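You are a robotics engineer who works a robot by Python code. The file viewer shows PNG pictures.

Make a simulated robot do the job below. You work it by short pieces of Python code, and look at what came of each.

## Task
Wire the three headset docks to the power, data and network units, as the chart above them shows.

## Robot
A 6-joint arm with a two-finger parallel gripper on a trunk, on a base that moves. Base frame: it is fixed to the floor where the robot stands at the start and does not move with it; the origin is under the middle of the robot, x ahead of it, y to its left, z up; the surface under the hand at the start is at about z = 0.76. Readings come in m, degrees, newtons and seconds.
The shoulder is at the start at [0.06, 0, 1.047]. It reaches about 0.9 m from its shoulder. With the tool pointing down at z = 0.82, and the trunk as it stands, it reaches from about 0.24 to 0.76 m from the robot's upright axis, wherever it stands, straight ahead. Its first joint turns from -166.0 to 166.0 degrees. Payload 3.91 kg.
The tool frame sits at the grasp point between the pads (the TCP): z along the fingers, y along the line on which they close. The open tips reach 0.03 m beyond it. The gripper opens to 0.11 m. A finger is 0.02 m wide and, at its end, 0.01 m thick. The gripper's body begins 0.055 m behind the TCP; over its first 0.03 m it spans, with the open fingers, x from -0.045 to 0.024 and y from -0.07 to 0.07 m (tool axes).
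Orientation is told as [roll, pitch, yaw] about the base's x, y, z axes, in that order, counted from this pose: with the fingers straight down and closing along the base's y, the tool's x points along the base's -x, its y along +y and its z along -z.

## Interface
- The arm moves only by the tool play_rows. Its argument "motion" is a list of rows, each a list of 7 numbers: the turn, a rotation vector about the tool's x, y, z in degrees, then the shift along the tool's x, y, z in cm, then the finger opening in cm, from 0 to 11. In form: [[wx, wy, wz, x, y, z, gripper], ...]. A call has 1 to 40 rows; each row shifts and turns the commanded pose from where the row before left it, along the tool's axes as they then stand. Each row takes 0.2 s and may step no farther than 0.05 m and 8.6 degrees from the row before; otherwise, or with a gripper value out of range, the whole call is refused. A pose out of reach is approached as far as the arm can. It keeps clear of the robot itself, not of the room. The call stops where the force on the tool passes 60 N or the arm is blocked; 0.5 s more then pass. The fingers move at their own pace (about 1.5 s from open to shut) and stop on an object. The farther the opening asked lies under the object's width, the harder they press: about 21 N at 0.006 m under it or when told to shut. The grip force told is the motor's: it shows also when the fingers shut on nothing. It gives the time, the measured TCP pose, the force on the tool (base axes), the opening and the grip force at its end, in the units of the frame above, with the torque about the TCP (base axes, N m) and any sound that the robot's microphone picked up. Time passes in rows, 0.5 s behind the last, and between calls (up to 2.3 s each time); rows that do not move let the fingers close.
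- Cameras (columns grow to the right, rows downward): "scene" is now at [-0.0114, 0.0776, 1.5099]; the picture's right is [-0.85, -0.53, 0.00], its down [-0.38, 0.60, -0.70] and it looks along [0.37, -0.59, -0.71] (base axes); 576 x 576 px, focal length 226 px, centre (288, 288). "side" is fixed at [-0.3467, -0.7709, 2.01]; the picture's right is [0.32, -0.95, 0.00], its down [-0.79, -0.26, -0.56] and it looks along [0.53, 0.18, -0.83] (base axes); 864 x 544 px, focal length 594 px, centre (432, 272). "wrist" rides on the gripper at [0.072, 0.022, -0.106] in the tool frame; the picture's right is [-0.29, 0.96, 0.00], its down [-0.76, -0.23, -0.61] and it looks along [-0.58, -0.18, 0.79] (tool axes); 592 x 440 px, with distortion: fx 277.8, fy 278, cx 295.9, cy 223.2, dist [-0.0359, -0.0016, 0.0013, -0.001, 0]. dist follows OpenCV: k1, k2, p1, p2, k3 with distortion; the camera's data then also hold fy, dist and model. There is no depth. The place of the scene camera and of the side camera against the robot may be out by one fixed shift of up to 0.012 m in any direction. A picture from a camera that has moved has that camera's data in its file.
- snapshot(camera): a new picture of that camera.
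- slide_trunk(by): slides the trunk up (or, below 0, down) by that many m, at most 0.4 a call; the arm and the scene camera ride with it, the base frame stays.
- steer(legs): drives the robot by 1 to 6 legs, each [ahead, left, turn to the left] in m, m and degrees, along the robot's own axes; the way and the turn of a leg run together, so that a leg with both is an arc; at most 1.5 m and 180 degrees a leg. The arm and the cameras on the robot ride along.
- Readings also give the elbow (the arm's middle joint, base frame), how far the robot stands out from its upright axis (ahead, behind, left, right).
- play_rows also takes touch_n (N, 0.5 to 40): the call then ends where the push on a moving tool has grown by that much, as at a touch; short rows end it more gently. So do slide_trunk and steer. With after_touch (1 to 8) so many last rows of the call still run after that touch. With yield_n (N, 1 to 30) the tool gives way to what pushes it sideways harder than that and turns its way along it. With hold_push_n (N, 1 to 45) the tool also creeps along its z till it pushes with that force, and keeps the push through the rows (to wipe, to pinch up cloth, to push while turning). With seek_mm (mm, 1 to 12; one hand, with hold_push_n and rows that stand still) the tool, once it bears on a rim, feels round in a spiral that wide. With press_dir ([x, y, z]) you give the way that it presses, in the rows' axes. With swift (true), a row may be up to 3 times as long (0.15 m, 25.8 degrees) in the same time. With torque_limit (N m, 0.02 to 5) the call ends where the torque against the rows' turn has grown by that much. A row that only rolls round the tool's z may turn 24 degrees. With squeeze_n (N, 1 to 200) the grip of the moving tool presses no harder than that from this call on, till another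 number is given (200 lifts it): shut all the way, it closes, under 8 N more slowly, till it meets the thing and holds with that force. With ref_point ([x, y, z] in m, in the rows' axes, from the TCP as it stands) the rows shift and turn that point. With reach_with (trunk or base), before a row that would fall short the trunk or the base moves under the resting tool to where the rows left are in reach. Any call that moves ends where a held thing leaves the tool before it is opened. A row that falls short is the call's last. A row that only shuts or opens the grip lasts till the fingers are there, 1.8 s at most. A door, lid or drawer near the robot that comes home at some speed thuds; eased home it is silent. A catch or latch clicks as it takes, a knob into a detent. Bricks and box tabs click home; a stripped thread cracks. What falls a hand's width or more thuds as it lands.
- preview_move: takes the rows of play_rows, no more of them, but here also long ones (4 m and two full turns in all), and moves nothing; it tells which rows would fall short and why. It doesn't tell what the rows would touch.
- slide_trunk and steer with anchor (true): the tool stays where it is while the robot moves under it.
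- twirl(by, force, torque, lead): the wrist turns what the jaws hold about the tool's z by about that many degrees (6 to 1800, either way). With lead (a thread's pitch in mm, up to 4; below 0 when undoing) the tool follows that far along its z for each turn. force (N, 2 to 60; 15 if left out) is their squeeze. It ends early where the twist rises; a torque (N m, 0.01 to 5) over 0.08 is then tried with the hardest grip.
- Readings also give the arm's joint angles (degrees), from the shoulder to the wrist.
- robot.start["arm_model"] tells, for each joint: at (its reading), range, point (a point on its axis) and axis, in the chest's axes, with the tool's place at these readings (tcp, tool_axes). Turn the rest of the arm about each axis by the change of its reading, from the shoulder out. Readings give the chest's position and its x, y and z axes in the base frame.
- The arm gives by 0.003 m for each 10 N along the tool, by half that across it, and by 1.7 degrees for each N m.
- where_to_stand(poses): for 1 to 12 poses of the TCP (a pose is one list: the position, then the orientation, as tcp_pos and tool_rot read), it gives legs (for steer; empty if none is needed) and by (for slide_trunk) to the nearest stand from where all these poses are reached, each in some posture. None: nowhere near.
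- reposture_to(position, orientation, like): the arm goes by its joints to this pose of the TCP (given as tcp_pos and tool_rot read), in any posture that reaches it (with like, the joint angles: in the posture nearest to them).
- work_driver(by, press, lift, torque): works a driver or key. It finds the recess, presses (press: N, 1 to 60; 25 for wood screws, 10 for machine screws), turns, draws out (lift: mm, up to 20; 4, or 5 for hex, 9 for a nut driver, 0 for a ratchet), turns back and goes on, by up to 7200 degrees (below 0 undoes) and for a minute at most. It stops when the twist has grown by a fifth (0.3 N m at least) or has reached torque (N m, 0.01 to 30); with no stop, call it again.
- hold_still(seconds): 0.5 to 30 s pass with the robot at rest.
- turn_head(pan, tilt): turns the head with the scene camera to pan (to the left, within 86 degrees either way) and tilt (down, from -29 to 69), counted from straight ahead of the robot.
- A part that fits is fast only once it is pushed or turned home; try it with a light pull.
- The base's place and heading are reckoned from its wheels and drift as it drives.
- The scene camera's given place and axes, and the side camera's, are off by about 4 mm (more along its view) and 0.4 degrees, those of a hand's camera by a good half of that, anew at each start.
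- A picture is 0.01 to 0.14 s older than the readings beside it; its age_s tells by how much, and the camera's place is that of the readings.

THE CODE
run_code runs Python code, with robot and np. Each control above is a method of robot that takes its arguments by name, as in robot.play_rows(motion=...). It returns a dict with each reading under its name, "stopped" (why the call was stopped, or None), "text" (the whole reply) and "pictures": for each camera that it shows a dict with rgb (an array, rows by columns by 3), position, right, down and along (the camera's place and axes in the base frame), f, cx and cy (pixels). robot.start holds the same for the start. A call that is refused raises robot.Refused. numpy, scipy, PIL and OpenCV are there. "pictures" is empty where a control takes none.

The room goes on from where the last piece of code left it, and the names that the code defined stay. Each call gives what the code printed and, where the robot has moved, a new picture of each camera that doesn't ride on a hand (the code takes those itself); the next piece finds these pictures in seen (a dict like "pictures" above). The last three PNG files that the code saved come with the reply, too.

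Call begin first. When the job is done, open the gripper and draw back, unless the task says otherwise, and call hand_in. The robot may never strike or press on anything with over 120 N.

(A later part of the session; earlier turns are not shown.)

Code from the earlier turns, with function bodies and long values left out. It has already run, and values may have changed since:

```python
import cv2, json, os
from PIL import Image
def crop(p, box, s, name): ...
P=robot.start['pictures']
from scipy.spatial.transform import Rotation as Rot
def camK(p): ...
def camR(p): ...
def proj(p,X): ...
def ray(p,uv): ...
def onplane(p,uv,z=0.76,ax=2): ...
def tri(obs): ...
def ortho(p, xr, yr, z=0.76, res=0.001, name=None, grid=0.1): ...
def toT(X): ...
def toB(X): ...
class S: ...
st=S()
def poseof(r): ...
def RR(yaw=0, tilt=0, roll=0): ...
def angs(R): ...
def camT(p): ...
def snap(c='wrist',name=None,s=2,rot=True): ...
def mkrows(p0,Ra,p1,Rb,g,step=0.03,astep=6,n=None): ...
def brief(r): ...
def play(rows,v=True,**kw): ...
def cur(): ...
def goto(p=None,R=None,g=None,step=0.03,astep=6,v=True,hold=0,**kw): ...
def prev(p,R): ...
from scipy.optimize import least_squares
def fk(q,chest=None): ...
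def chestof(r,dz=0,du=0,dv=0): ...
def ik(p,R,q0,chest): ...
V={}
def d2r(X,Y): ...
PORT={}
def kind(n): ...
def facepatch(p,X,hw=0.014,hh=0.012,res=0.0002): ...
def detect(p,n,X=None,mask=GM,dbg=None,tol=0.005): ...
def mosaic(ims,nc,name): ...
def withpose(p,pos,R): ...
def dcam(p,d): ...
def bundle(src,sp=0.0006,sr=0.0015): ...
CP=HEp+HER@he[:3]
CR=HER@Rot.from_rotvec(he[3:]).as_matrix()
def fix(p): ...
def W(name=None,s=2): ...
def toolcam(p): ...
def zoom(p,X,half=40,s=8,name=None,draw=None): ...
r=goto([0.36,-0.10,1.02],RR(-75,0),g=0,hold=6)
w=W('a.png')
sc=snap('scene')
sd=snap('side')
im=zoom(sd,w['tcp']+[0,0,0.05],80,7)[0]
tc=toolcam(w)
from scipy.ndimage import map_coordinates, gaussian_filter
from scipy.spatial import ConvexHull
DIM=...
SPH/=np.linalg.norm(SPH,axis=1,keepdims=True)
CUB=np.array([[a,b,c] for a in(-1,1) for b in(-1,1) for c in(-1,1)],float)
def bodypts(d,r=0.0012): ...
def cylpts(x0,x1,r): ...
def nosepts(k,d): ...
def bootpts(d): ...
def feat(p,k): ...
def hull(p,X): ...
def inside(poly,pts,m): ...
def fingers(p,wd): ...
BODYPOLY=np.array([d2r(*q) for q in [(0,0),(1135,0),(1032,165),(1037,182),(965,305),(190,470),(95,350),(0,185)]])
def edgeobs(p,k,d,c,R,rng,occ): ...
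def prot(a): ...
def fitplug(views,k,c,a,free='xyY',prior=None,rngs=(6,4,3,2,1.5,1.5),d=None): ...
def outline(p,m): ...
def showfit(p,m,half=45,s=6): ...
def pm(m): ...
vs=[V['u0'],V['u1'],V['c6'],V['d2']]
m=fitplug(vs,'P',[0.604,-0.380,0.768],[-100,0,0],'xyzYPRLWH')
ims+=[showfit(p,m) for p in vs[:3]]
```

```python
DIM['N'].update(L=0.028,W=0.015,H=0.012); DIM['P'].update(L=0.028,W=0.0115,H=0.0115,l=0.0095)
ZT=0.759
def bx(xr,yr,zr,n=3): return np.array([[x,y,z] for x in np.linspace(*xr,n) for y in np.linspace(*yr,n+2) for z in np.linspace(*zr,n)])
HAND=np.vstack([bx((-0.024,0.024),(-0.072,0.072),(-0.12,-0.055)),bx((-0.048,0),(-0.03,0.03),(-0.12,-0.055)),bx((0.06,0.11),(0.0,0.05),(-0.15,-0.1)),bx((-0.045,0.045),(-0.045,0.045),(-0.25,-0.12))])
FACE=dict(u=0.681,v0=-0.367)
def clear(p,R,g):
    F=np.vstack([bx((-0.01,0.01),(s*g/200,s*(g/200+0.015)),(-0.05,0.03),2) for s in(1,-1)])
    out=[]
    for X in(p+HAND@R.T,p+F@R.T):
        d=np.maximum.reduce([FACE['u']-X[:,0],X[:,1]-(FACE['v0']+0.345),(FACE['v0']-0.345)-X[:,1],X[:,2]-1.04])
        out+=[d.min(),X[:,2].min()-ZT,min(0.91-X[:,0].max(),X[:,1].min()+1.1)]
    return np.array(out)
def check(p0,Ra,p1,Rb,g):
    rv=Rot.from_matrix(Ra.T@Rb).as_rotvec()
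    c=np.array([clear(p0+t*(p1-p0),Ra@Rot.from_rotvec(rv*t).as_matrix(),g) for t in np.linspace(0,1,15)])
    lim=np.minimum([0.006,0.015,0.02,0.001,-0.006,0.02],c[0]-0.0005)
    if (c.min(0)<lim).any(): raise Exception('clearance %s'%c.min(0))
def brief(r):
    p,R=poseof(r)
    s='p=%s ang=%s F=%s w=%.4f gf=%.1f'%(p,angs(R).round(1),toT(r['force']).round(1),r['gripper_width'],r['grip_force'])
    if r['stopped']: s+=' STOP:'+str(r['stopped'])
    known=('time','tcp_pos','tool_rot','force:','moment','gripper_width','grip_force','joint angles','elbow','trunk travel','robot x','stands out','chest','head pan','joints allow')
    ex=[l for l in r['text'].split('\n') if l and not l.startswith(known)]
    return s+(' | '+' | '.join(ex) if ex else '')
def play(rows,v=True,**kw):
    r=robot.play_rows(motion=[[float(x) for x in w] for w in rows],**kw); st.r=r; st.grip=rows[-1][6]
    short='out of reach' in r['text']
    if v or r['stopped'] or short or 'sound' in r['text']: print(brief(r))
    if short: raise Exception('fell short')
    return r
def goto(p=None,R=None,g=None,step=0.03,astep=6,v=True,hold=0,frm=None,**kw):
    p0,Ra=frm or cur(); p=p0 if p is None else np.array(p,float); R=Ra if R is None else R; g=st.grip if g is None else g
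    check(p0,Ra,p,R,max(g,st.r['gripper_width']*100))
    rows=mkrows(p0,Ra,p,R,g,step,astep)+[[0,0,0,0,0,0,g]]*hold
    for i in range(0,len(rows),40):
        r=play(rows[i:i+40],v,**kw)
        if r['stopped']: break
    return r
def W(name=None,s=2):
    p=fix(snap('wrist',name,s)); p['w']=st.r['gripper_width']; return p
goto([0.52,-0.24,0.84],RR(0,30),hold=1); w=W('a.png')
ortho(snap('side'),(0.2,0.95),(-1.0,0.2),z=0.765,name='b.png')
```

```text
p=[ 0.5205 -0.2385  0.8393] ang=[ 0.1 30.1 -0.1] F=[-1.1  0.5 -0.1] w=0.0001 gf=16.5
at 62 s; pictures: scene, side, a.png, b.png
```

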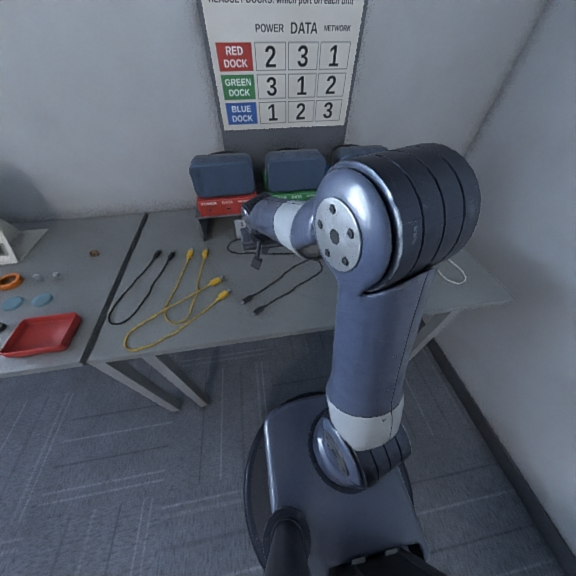

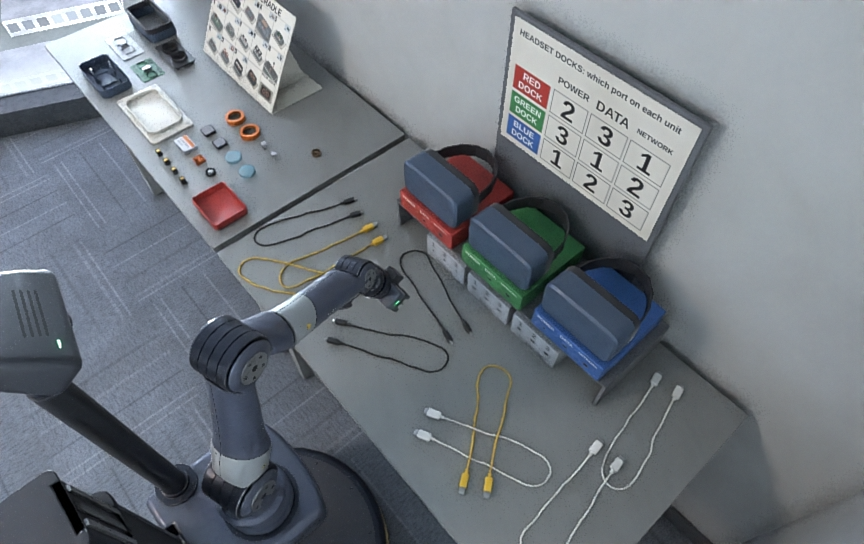

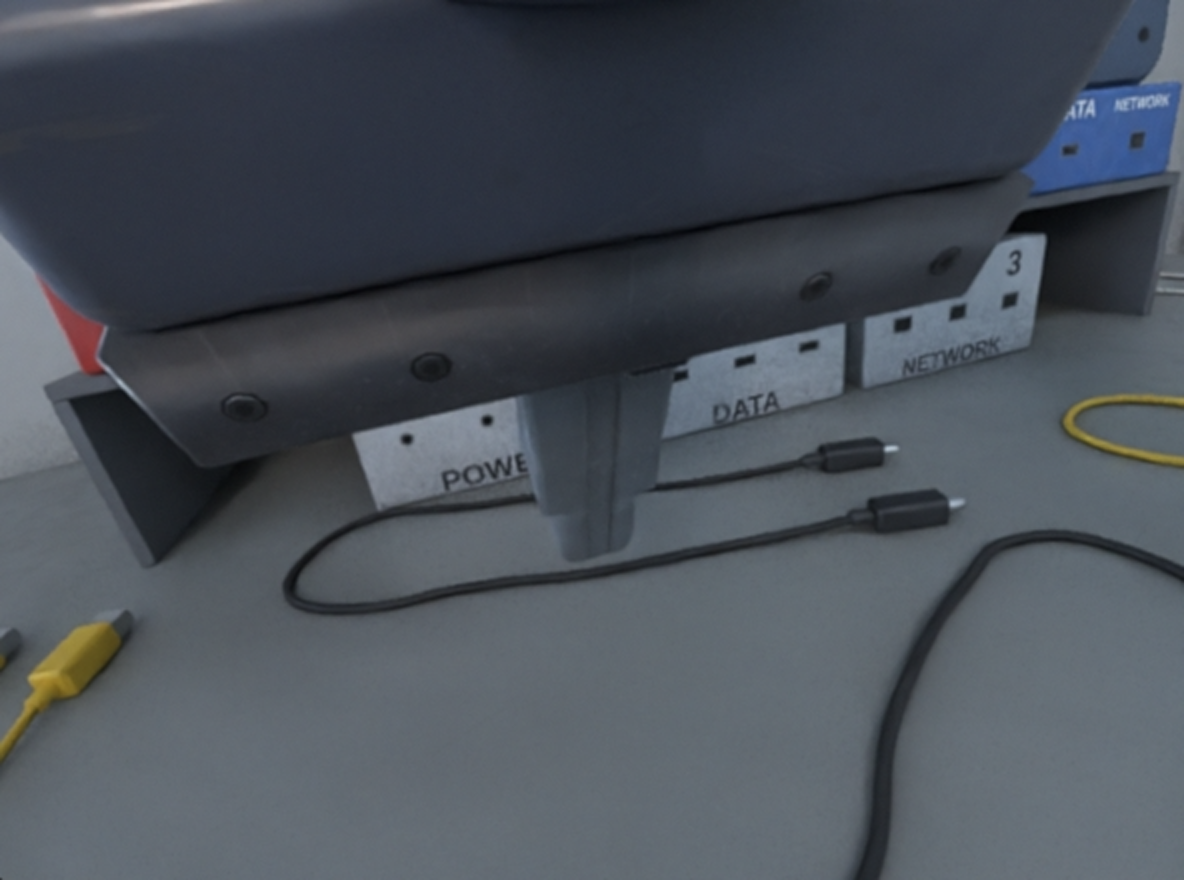

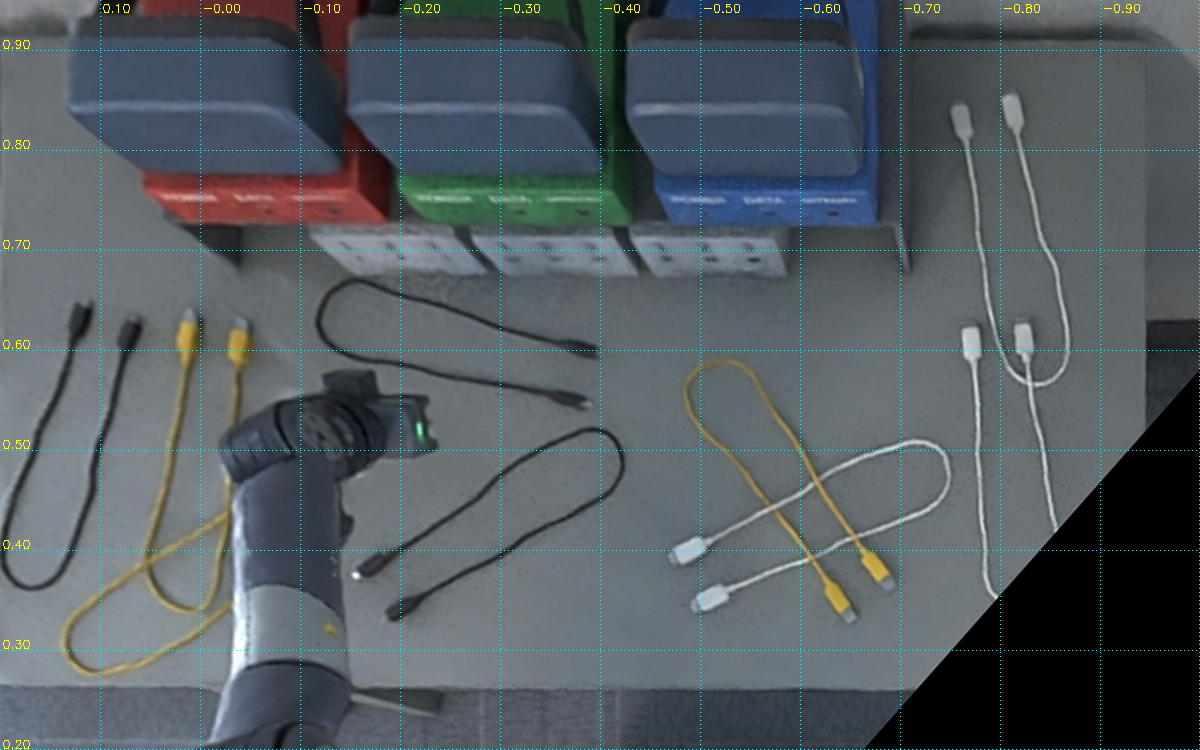

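```python
goto([0.52,-0.24,0.802],RR(0,30))
r=goto([0.52,-0.24,0.785],RR(0,30),step=0.001,touch_n=3)
st.r=robot.hold_still(seconds=1); print(brief(st.r)); w=W(); print(w['tcp'])
goto([0.52,-0.24,0.84],RR(0,30),g=5)
```

```text
p=[ 0.5191 -0.2386  0.8002] ang=[-0.  30.1 -0.2] F=[ 0.7 -0.5  0.5] w=0.0001 gf=16.4
p=[ 0.52   -0.242   0.7916] ang=[-0.  29.7  0.2] F=[0.1 1.7 2.7] w=0.0001 gf=16.3 STOP:stopped in row 13: the force on the tool changed by as much as was asked; the commanded pose now lies on the row's line, as far along as the tool got | stopped in row 13: the force on the tool changed by as much as was asked; the commanded pose now lies on the row's line, as far along as the tool got
p=[ 0.52   -0.2421  0.7916] ang=[-0.  29.7  0.2] F=[-1.1  1.1  2.7] w=0.0001 gf=16.4 | mean force: [0.3, 1.55, 1.97]
[ 0.5199 -0.2416  0.7914]
p=[ 0.5203 -0.2385  0.8395] ang=[ 0.1 30.   0.2] F=[-0.3  0.2 -0.1] w=0.0494 gf=0.1
at 68 s; pictures: scene, side
```

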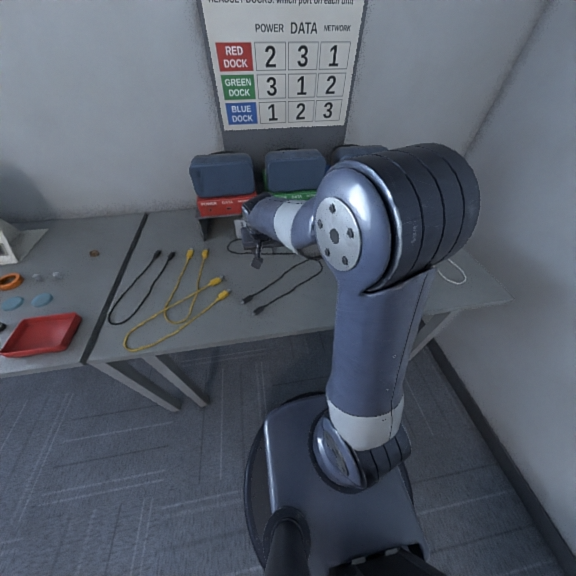

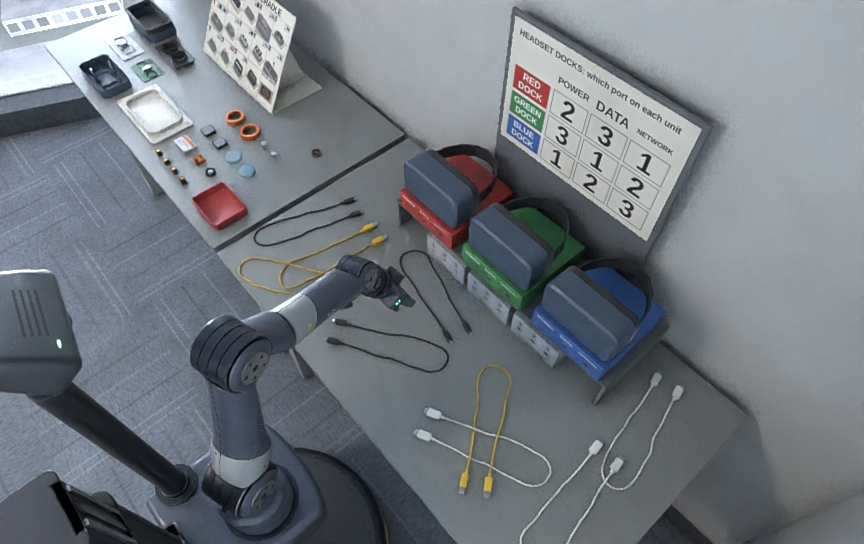

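```python
ZT=0.760
def gmask(p):
    M=np.zeros((440,592),np.uint8)
    for po in [BODYPOLY]+fingers(p,p['w']): cv2.fillPoly(M,[po.round().astype(np.int32)],1)
    return M
USED=set()
def pnp(p,extra=None,v=True,dbg=None,tol=0.004,sp=0.0008,sr=0.002):
    M=gmask(p)
    if extra is not None:
        for po in extra: cv2.fillPoly(M,[po.round().astype(np.int32)],1)
    ob=[(n,detect(p,n,mask=M,dbg=dbg,tol=tol)) for n in PORT if n not in USED]; ob=[(n,d[0]) for n,d in ob if d]
    if not ob:
        if v: print('no ports')
        return p
    X=np.array([PORT[n] for n,_ in ob]);U=np.array([u for _,u in ob])
    def mk(x):
        R=Rot.from_rotvec(x[3:]).as_matrix()@p['R'];t=p['tcp']+x[:3]; q=withpose(p,t+R@CP,R@CR);q['tcp']=t;q['R']=R;return q
    s=least_squares(lambda x:np.r_[((proj(mk(x),X)-U)/0.15).ravel(),x[:3]/sp,x[3:]/sr],np.zeros(6),x_scale=0.001,loss='soft_l1',f_scale=1.5)
    q=mk(s.x); q['seen']=[n for n,_ in ob]
    if v: print('pnp',' '.join(q['seen']),'d',(s.x[:3]*1000).round(1),np.degrees(s.x[3:]).round(2),'res',np.abs(proj(q,X)-U).max().round(2))
    return q
goto([0.62,-0.30,0.835],RR(0,30),g=11,hold=3)
R=RR(0,30); c=np.zeros(3)
for d in [(0,0,0),(0,1,0),(0,1,0),(0,1,0),(0,-1,0),(0,-1,0),(0,-1,0),(0,0,1),(0,0,1),(0,0,-1),(0,0,-1),(5,0,0),(5,0,0),(-10,0,0)]:
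    c+=d; play([[0,0,0,*(R.T@np.array(d)/10),11]],v=False); w=W(); q=pnp(w,v=False)
    print(c,'vis',((q['tcp']-[0.62,-0.30,0.835])*1000-c).round(1),angs(q['R']).round(2),'read',((cur()[0]-[0.62,-0.30,0.835])*1000-c).round(1),len(q['seen']))
```

```text
p=[ 0.6188 -0.3004  0.8362] ang=[ 0.1 30.2  0. ] F=[-0.4  0.2  0.4] w=0.1100 gf=0.1 | mean force: [0.16, -0.01, -0.15]
[0. 0. 0.] vis [-1.4 -1.3  1.2] [-0.1  30.3  -0.06] read [-1.2 -0.4  1.1] 7
[0. 1. 0.] vis [-1.4 -0.8  0.4] [-0.07 30.3  -0.05] read [-0.4 -1.1  1. ] 7
[0. 2. 0.] vis [-1.6 -1.1  0.7] [-0.08 30.27 -0.03] read [-2.8 -1.1  0. ] 7
[0. 3. 0.] vis [-0.8 -0.5 -0.2] [-0.11 30.29 -0.05] read [-1.1 -1.6  0.3] 7
[0. 2. 0.] vis [-1.3 -0.8 -0.1] [-0.11 30.33 -0.07] read [-1.2 -1.   2. ] 7
[0. 1. 0.] vis [-0.8 -0.5  0.4] [-0.06 30.28 -0.05] read [-1.2 -0.4  1.2] 7
[0. 0. 0.] vis [-0.4 -0.9  0.5] [-0.09 30.32 -0.04] read [-0.  -0.8 -0.3] 7
[0. 0. 1.] vis [-1.  -0.6  0.2] [-0.1  30.28 -0.05] read [-0.6 -0.3  0.6] 7
[0. 0. 2.] vis [-1.3 -0.1  0.3] [-0.1  30.27 -0.05] read [-1.1 -0.3  0.7] 7
[0. 0. 1.] vis [-0.9 -0.6  0.5] [-0.07 30.28 -0.04] read [-0.7  0.8  0.9] 7
[0. 0. 0.] vis [-1.  -0.1 -0.3] [-0.08 30.31 -0.04] read [-1.1  0.8  0. ] 7
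[5. 0. 0.] vis [-1.3 -0.1 -0.8] [-0.09 30.28 -0.05] read [-2.2  0.2 -0.4] 7
[10.  0.  0.] vis [-1.6 -0.4 -0.2] [-0.07 30.26 -0.02] read [-1.3 -0.4  0. ] 7
[0. 0. 0.] vis [-2.2 -0.7  0.2] [-0.07 30.38 -0.03] read [-1.6 -0.1  0.5] 7
at 77 s; pictures: scene, side
```

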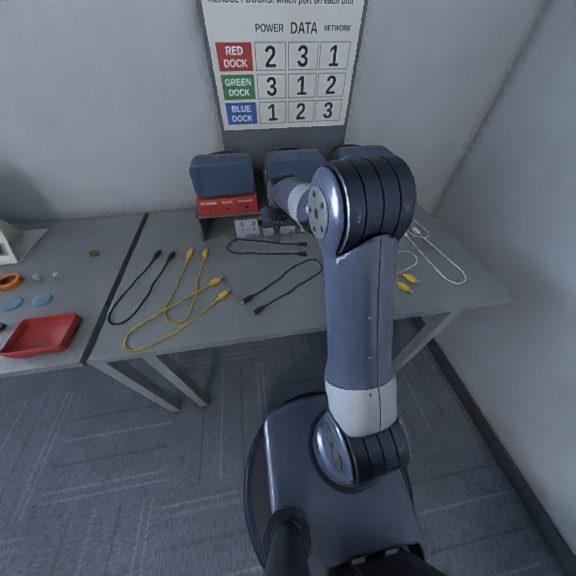

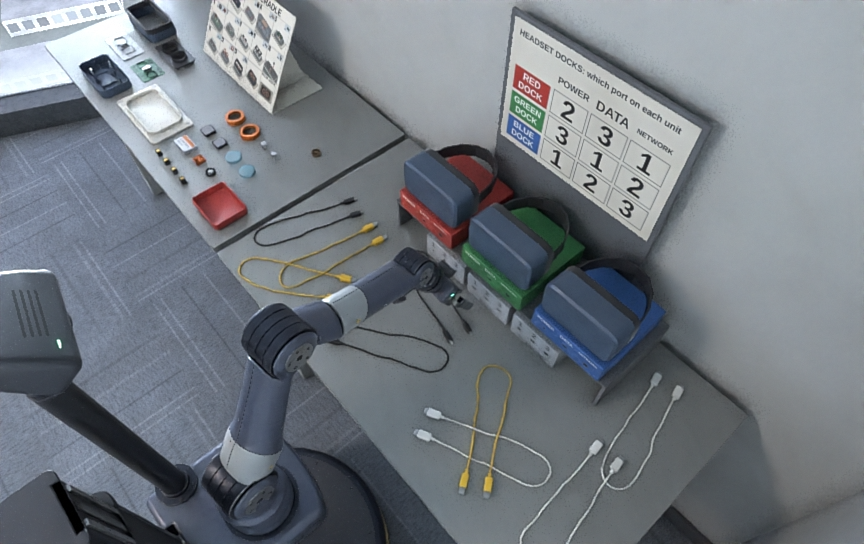

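```python
st.cmd=None
def blend(a,b,k):
    return a[0]+k*(b[0]-a[0]), a[1]@Rot.from_rotvec(k*Rot.from_matrix(a[1].T@b[1]).as_rotvec()).as_matrix()
def play(rows,v=True,**kw):
    rows=[[float(x) for x in w] for w in rows]
    c=st.cmd or cur()
    r=robot.play_rows(motion=rows,**kw); st.r=r; st.grip=rows[-1][6]
    short='out of reach' in r['text']
    p,R=c[0].copy(),c[1].copy()
    for w in rows: p=p+R@np.array(w[3:6])/100; R=R@Rot.from_rotvec(w[:3],degrees=True).as_matrix()
    m=poseof(r)
    if r['stopped'] or short or 'hold_push_n' in kw or 'yield_n' in kw or np.linalg.norm(m[0]-p)>0.006: st.cmd=m
    elif np.linalg.norm(r['force'])<2.5: st.cmd=blend((p,R),m,0.35)
    else: st.cmd=(p,R)
    if v or r['stopped'] or short or 'sound' in r['text'] or 'heard' in r['text']: print(brief(r))
    if short: raise Exception('fell short')
    return r
def cmd(): return st.cmd or cur()
def goto(p=None,R=None,g=None,step=0.03,astep=6,v=True,hold=0,frm=None,**kw):
    p0,Ra=frm or cmd(); p=p0 if p is None else np.array(p,float); R=Ra if R is None else R; g=st.grip if g is None else g
    check(p0,Ra,p,R,max(g,st.r['gripper_width']*100))
    rows=mkrows(p0,Ra,p,R,g,step,astep)+[[0,0,0,0,0,0,g]]*hold
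    for i in range(0,len(rows),40):
        r=play(rows[i:i+40],v,**kw)
        if r['stopped']: break
    return r
def brief(r):
    p,R=poseof(r)
    s='p=%s ang=%s F=%s w=%.4f gf=%.1f'%(p,angs(R).round(1),toT(r['force']).round(1),r['gripper_width'],r['grip_force'])
    known=('time','tcp_pos','tool_rot','force:','moment','gripper_width','grip_force','joint angles','elbow','trunk travel','robot x','stands out','chest','head pan','joints allow')
    ex=[l for l in r['text'].split('\n') if l and not l.startswith(known)]
    if r['stopped'] and r['stopped'] not in ex: ex.append(r['stopped'])
    return s+(' | '+' | '.join(ex) if ex else '')
TILT=30
def grasppose(c,yaw,back=0.007,gap=0.001,tilt=None):
    R=RR(yaw,tilt or TILT); f=np.array([np.cos(np.radians(yaw)),np.sin(np.radians(yaw)),0])
    apex=np.array([c[0],c[1],ZT+gap])-back*f
    return apex-R@[0.01,0,0.03],R
def pathq(p,R,n=12,frm=None,q0=None):
    p0,Ra=frm or cmd(); rv=Rot.from_matrix(Ra.T@R).as_rotvec(); q=np.array(st.r['joint angles'] if q0 is None else q0); out=[]
    for t in np.linspace(0,1,n)[1:]:
        q,e=ik(p0+t*(np.array(p)-p0),Ra@Rot.from_rotvec(rv*t).as_matrix(),q,chestof(st.r)); out.append(np.r_[q,e])
    return np.array(out)
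def flat(k,u,v): return np.array([u,v,ZT+DIM[k]['H']/2])
m=fitplug([V['u1']],'P',flat('P',0.556,-0.369),[-103,0,0],'xyY');pm(m)
gp,gR=grasppose(m['c'],m['a'][0]); print(gp); print(pathq(gp+[0,0,0.035],gR).round(0))
goto([0.55,-0.33,0.86],RR(0,30),g=6,v=False)
goto(gp+[0,0,0.035],gR,hold=1); w=W('a.png')
m=fitplug([w],'P',m['c'],m['a'],'xyY');pm(m); Image.fromarray(showfit(w,m)).save('b.png')
```

```text
P c [ 0.5553 -0.3695  0.7658] a [-104.9    0.     0. ] dim [28.  11.5 11.5] rms 0.60 n 118
[ 0.5588 -0.3566  0.792 ]
[[ -8.  35.   0.  73. -13.  44.  25.   0.]
 [ -9.  35.   0.  73. -19.  47.  39.   0.]
 [-10.  36.   0.  72. -24.  51.  52.   0.]
 [-11.  36.   0.  71. -28.  55.  63.   0.]
 [-12.  38.   0.  69. -30.  61.  72.   0.]
 [-12.  39.   0.  67. -31.  66.  81.   0.]
 [-12.  41.   0.  64. -31.  72.  89.   0.]
 [-12.  42.   0.  62. -31.  77.  96.   0.]
 [-12.  44.   0.  59. -30.  83. 104.   0.]
 [-11.  46.   0.  56. -29.  88. 110.   0.]
 [-10.  47.   0.  53. -27.  93. 117.   0.]]
p=[ 0.5588 -0.3565  0.8267] ang=[-105.6   30.1   -0.1] F=[0.2 0.8 0.3] w=0.0598 gf=0.0
P c [ 0.5569 -0.3691  0.7658] a [-103.8    0.     0. ] dim [28.  11.5 11.5] rms 0.47 n 80
at 82 s; pictures: scene, side, a.png, b.png
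```

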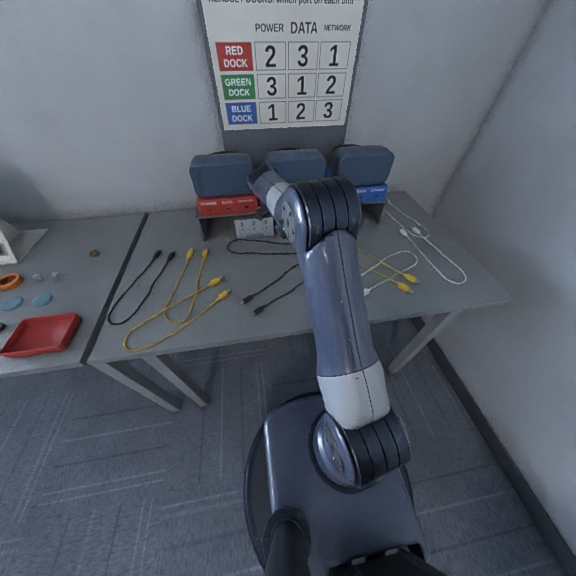

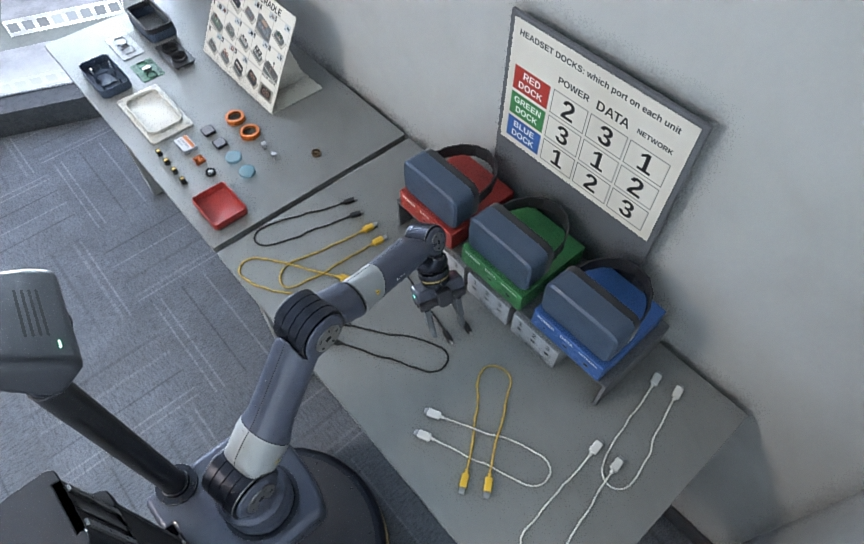

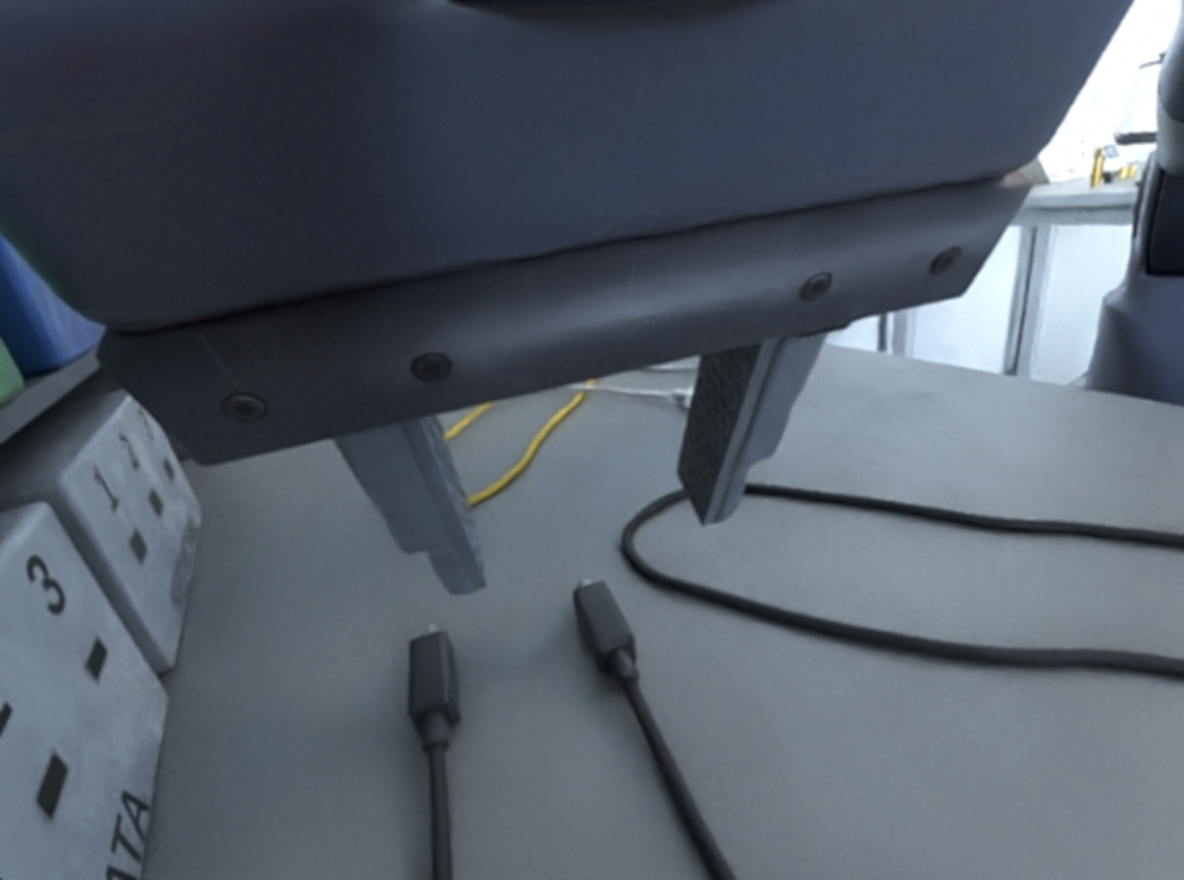

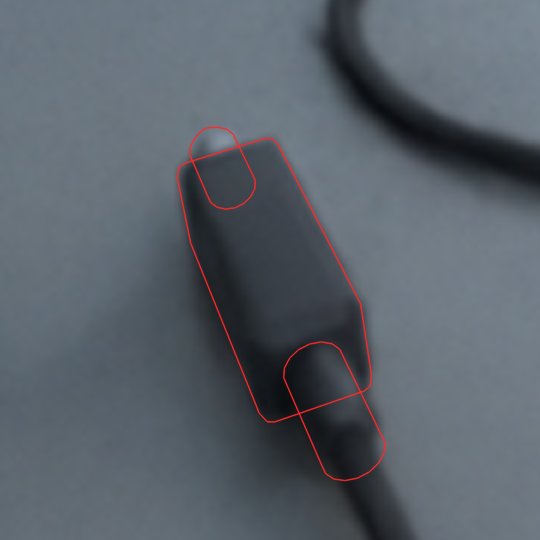

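```python
def intool(p,m): return p['R'].T@(m['c']-p['tcp']), p['R'].T@m['R']
def virt(p):
    # the picture as if the hand stood at the origin with yaw 0 and the standard tilt
    R=RR(0,TILT); q=withpose(p,R@CP,R@CR); q['tcp']=np.zeros(3); q['R']=R; return q
def tovirt(p,m):
    c,R=intool(p,m); Rv=RR(0,TILT); return dict(m,c=Rv@c,R=Rv@R,a=Rot.from_matrix(Rv@R).as_euler('ZYX',degrees=True))
gp,gR=grasppose(m['c'],m['a'][0])
goto(gp+[0,0,0.008],gR,g=3.2,hold=2,v=False)
goto(gp,gR,step=0.002,touch_n=3); w1=W(); m1=fitplug([w1],'P',m['c'],m['a'],'xyY');pm(m1); pm(tovirt(w1,m1))
play([[0,0,0,0,0,0,0]]*3); w2=W(); h=tovirt(w1,m1); h['c'][1]=0; h2=fitplug([virt(w2)],'P',h['c'],[0,0,0],'xy');pm(h2)
goto(gp+[0,0,0.035],gR,step=0.01,hold=1); w3=W('b.png'); h3=fitplug([virt(w3)],'P',h2['c'],[0,0,0],'xy');pm(h3)
mosaic([showfit(w1,m1),showfit(virt(w2),h2),showfit(virt(w3),h3)],3,'a.png')
```

```text
p=[ 0.5599 -0.3576  0.7916] ang=[-104.    30.2    0. ] F=[ 0.5 -0.5  0.3] w=0.0314 gf=0.0
P c [ 0.5576 -0.3683  0.7658] a [-103.6    0.     0. ] dim [28.  11.5 11.5] rms 0.61 n 81
P c [ 0.0116  0.0007 -0.0259] a [0.4 0.2 0. ] dim [28.  11.5 11.5] rms 0.61 n 81
p=[ 0.5597 -0.358   0.7918] ang=[-104.1   30.2   -0.1] F=[-0.2  0.6 -0.5] w=0.0109 gf=21.2 | mean force: [-0.12, 0.19, 0.23]
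P c [ 0.0104 -0.0009 -0.0259] a [0. 0. 0.] dim [28.  11.5 11.5] rms 0.31 n 19
p=[ 0.5606 -0.3559  0.8272] ang=[-104.    30.2   -0.1] F=[ 0.6  0.4 -1. ] w=0.0109 gf=21.1
P c [ 0.0117  0.0004 -0.0259] a [0. 0. 0.] dim [28.  11.5 11.5] rms 0.39 n 17
at 87 s; pictures: scene, side, b.png, a.png
```

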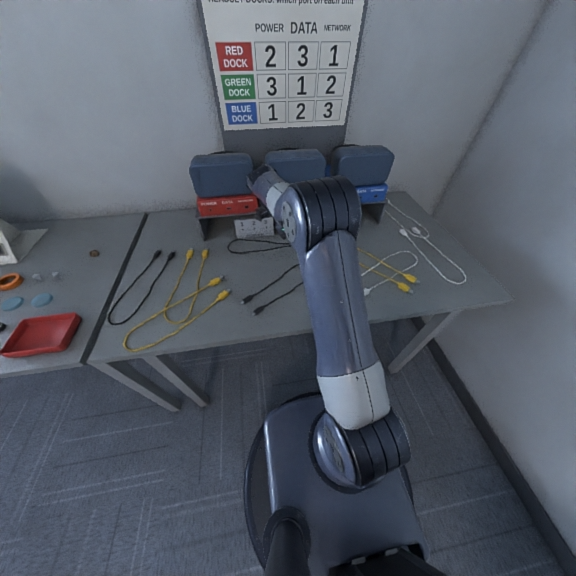

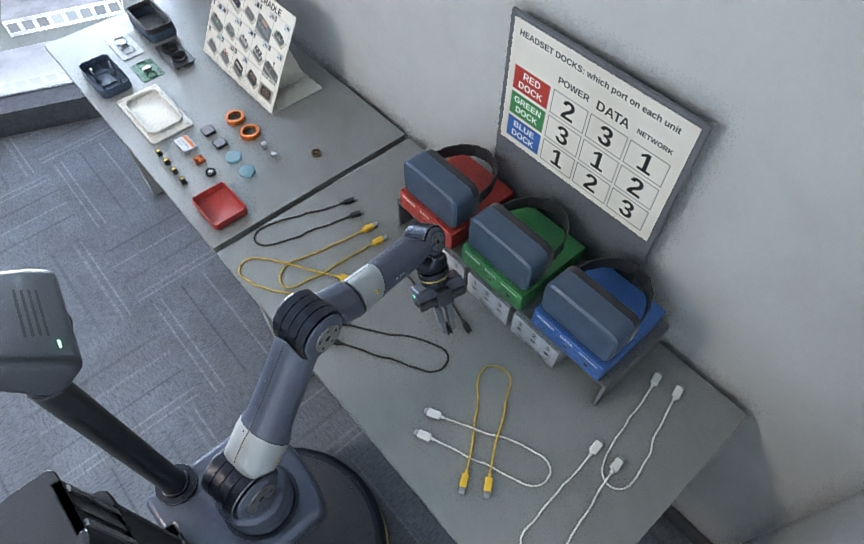

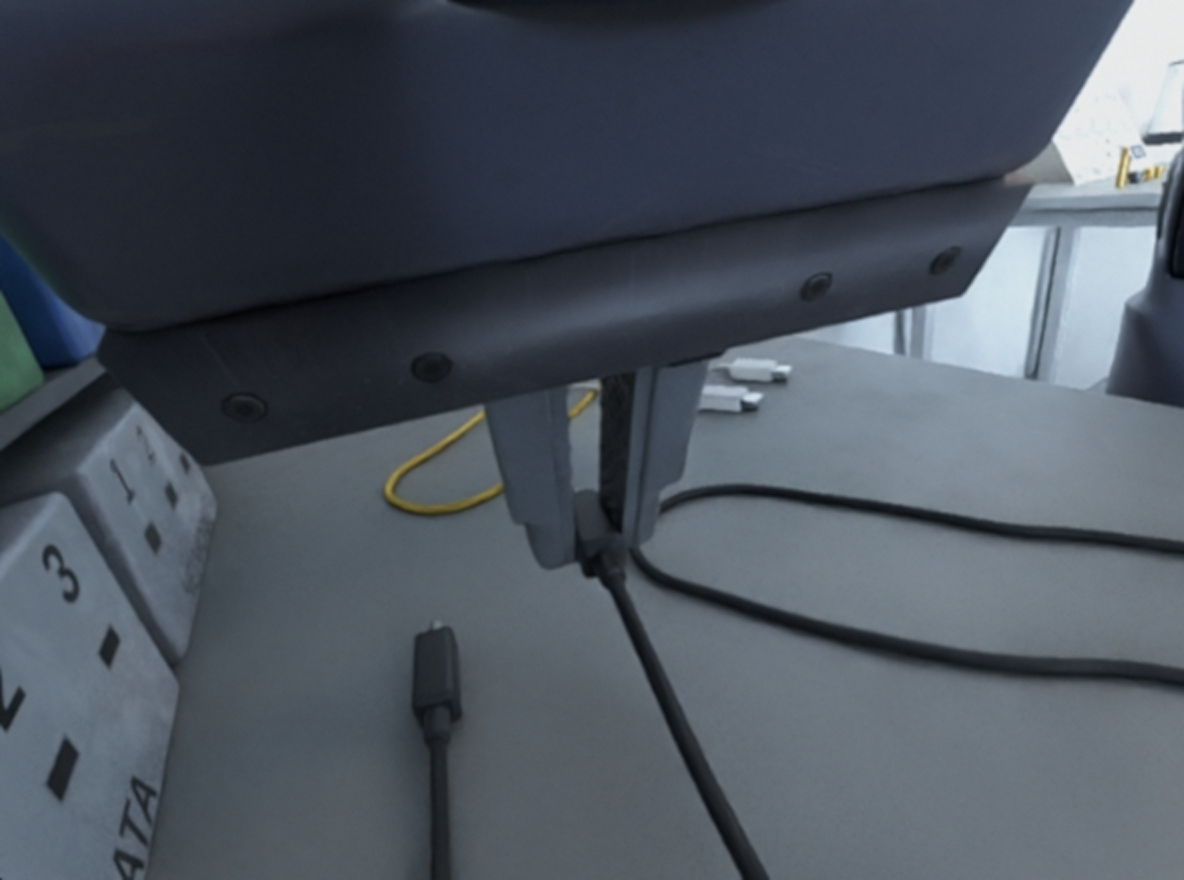

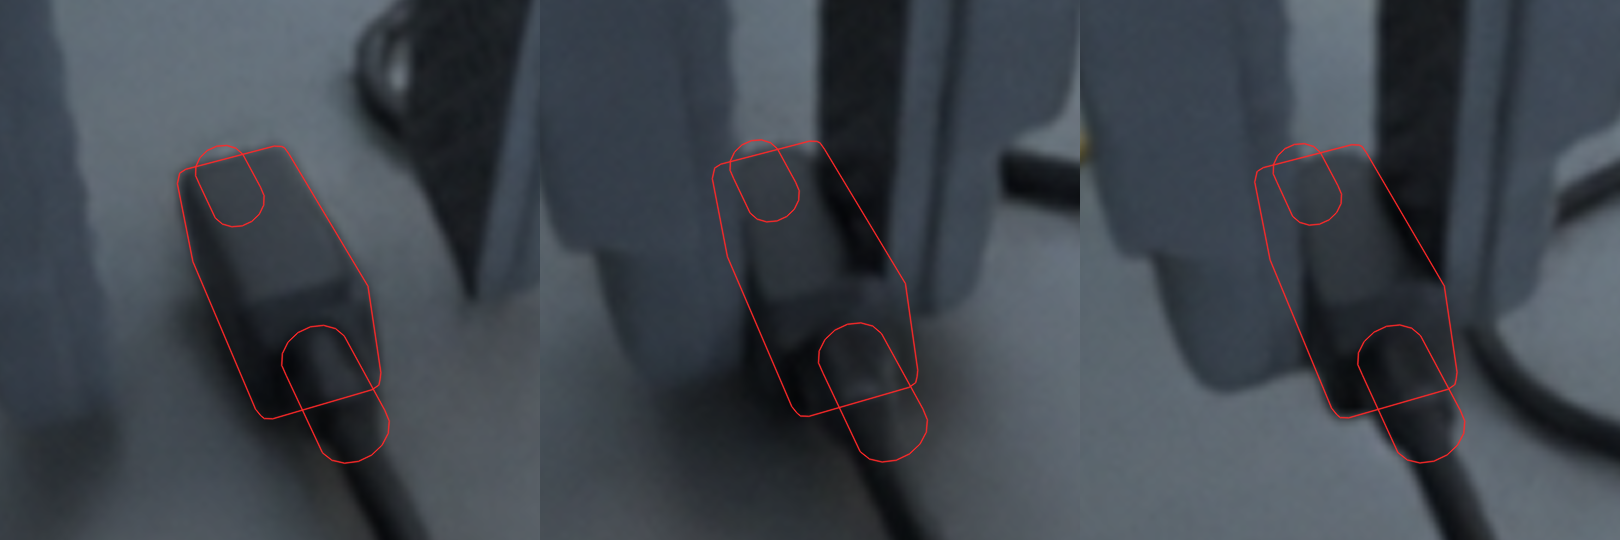

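```python
DIM['P'].update(W=0.011,H=0.011)
H=dict(h); H['c']=np.array([0.0116,0,-0.0262]); H['d']=DIM['P']; H['a']=np.zeros(3); H['R']=np.eye(3)
FYAW=-0.2
def inspose(n,gap,dy=0,dz=0):
    # gap = distance of the nose tip before the face
    Rz=Rot.from_euler('z',FYAW,degrees=True).as_matrix(); d=H['d']
    Rp=Rz@H['R'].T
    c=PORT[n]+Rz@[-(gap+d['l']+d['L']/2),dy,dz]
    return c-Rp@H['c'], Rp@RR(0,TILT)
p,R=inspose('P3',0.015,0.008); print(p)
goto([0.57,-0.30,0.84],RR(-50,30),step=0.015,astep=4,v=False)
goto(p-[0.02,0,0],R,step=0.015,astep=4,v=False); goto(p,R,step=0.01,hold=2)
dbg=[]; w=W('a.png'); q=pnp(w,dbg=dbg); print(q['tcp']-p,angs(q['R']))
Image.fromarray(np.hstack([showfit(virt(w),H),zoom(q,PORT['P3'],45,6,draw=[PORT['P3']+cylpts(0,0,0.003)[:17]])[0]])).save('b.png')
```

```text
[ 0.6309 -0.2511  0.8235]
p=[ 0.6296 -0.2517  0.822 ] ang=[-0.3 30.1  0. ] F=[-0.2 -0.1  0. ] w=0.0109 gf=21.1 | mean force: [0.07, -0.06, -0.28]
pnp P1 P2 D1 D2 D3 N1 N2 d [0.2 0.  0.8] [-0.01 -0.01 -0.  ] res 0.24
[-0.0007 -0.0004 -0.0002] [-0.2864 30.1618 -0.0186]
at 95 s; pictures: scene, side, a.png, b.png
```

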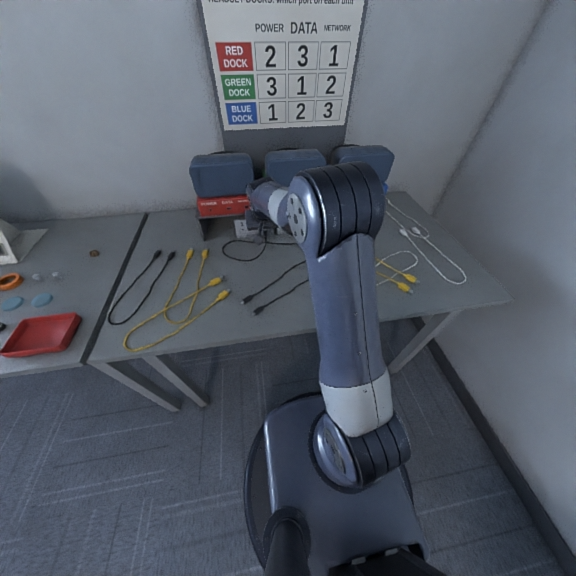

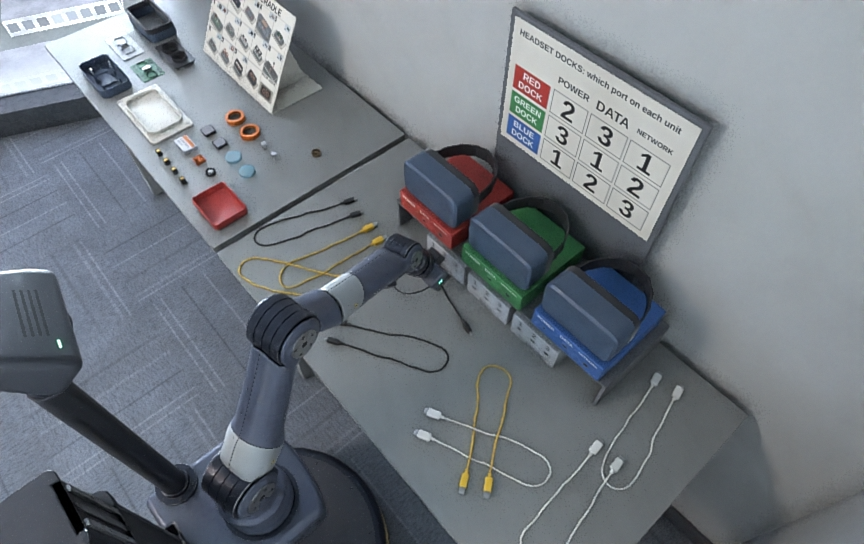

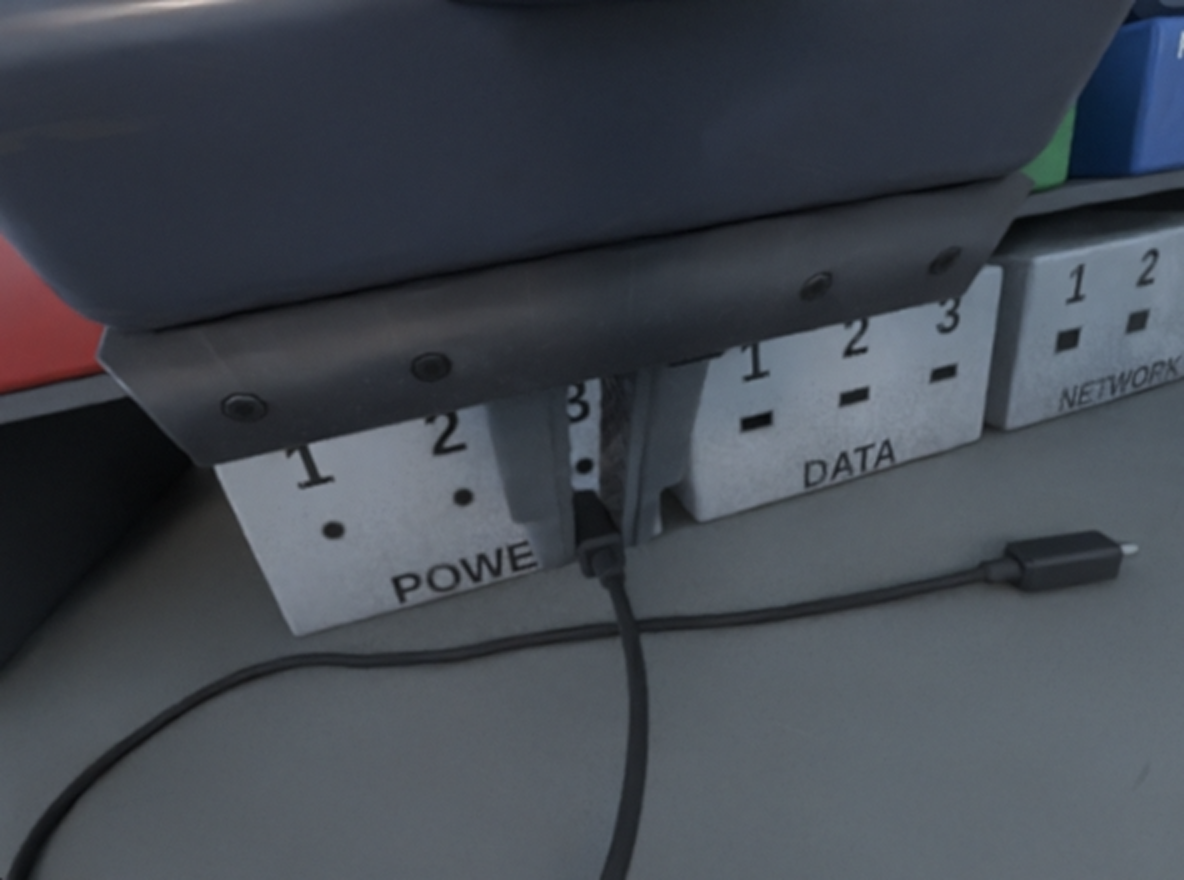

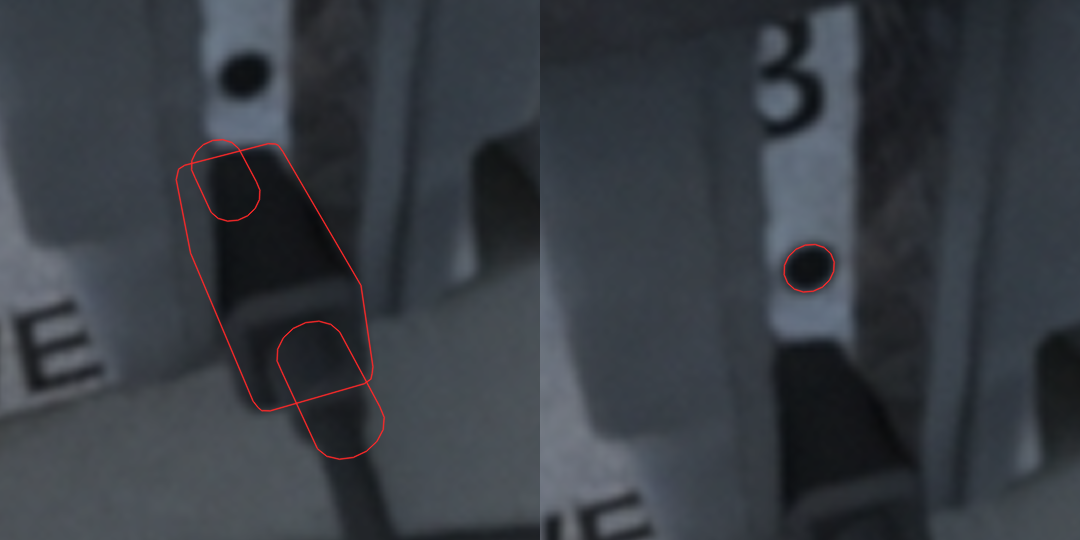

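```python
H['c'][1]=0.0005
def gapof(n,p,R):
    Rv=R@RR(0,TILT).T; tip=p+Rv@(H['c']+H['R']@[H['d']['L']/2+H['d']['l'],0,0])
    return ((tip-PORT[n])*1000).round(1)
p,R=inspose('P3',0.003); goto(p,R,step=0.005,hold=1,frm=(q['tcp'],q['R']))
q=pnp(W()); print(gapof('P3',q['tcp'],q['R']))
goto(p,R,hold=1,frm=(q['tcp'],q['R']))
q=pnp(W()); print(gapof('P3',q['tcp'],q['R']))
p2,_=inspose('P3',-0.012)
r=goto(p2,R,step=0.001,frm=(p,R),touch_n=4)
w=W('a.png');q=pnp(w); print(gapof('P3',q['tcp'],q['R']))
Image.fromarray(showfit(virt(w),H)).save('b.png')
```

```text
p=[ 0.6442 -0.2577  0.8248] ang=[ 0.2 30.   0. ] F=[ 0.1 -0.  -0.1] w=0.0109 gf=21.0
pnp P1 P2 D1 D2 D3 N1 d [-0.1 -0.3 -0.1] [-0.04  0.   -0.07] res 0.23
[-1.9  1.3  1. ]
p=[ 0.6415 -0.257   0.8243] ang=[-0.5 30.  -0.1] F=[ 0.8 -0.1  0.9] w=0.0109 gf=20.3
pnp P1 P2 D1 D2 D3 N1 N2 d [ 0.6 -0.5 -0.3] [ 0.02 -0.    0.03] res 0.28
[-3.5  0.6 -0. ]
Traceback (most recent call last):
  File "code25", line 11, in <module>
    r=goto(p2,R,step=0.001,frm=(p,R),touch_n=4)
  File "code22", line 22, in goto
    check(p0,Ra,p,R,max(g,st.r['gripper_width']*100))
    ~~~~~^^^^^^^^^^^^^^^^^^^^^^^^^^^^^^^^^^^^^^^^^^^^
  File "code19", line 19, in check
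    if (c.min(0)<lim).any(): raise Exception('clearance %s'%c.min(0))
                             ^^^^^^^^^^^^^^^^^^^^^^^^^^^^^^^^^^^^^^^^
Exception: clearance [ 0.009   0.0951  0.238  -0.0006  0.0325  0.2284]
at 97 s; pictures: scene, side
```

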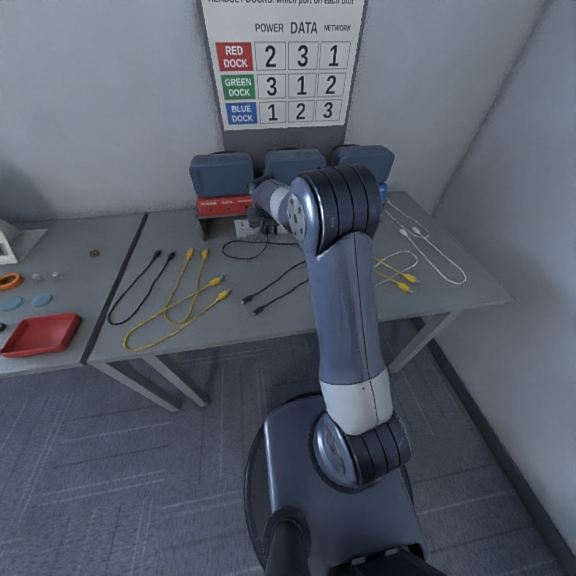

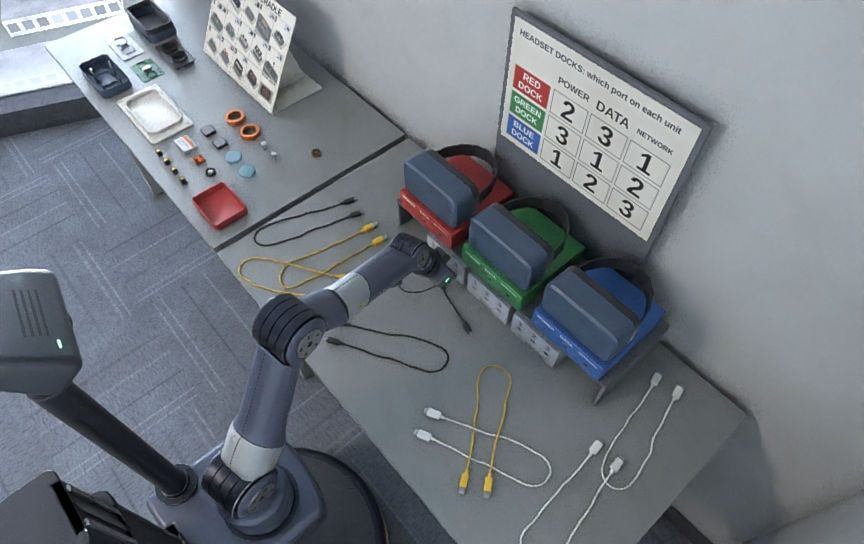

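```python
def shift(d,step=0.001,g=None,hold=0,v=True,**kw):
    d=np.array(d,float); R=cmd()[1]; n=max(1,int(np.ceil(np.linalg.norm(d)/step))); g=st.grip if g is None else g
    return play([[0,0,0,*(R.T@d/n*100),g]]*n+[[0,0,0,0,0,0,g]]*hold,v,**kw)
def AX(): return np.array([np.cos(np.radians(FYAW)),np.sin(np.radians(FYAW)),0])
shift([0,-0.0005,0],v=False)
r=shift(AX()*0.013,touch_n=4)
w=W('a.png');q=pnp(w); print(gapof('P3',q['tcp'],q['R']))
Image.fromarray(showfit(virt(w),H)).save('b.png')
```

```text
p=[ 0.6457 -0.2593  0.8242] ang=[-0.1 30.1  0.1] F=[0.2 1.2 0.1] w=0.0109 gf=21.1 | stopped in row 6: the force on the tool changed by as much as was asked; the commanded pose now lies on the row's line, as far along as the tool got
pnp P1 P2 D1 D2 D3 N1 d [ 0.2 -0.3 -0.2] [-0.03  0.   -0.04] res 0.27
[ 0.5 -0.2  0.3]
at 99 s; pictures: scene, side, a.png, b.png
```

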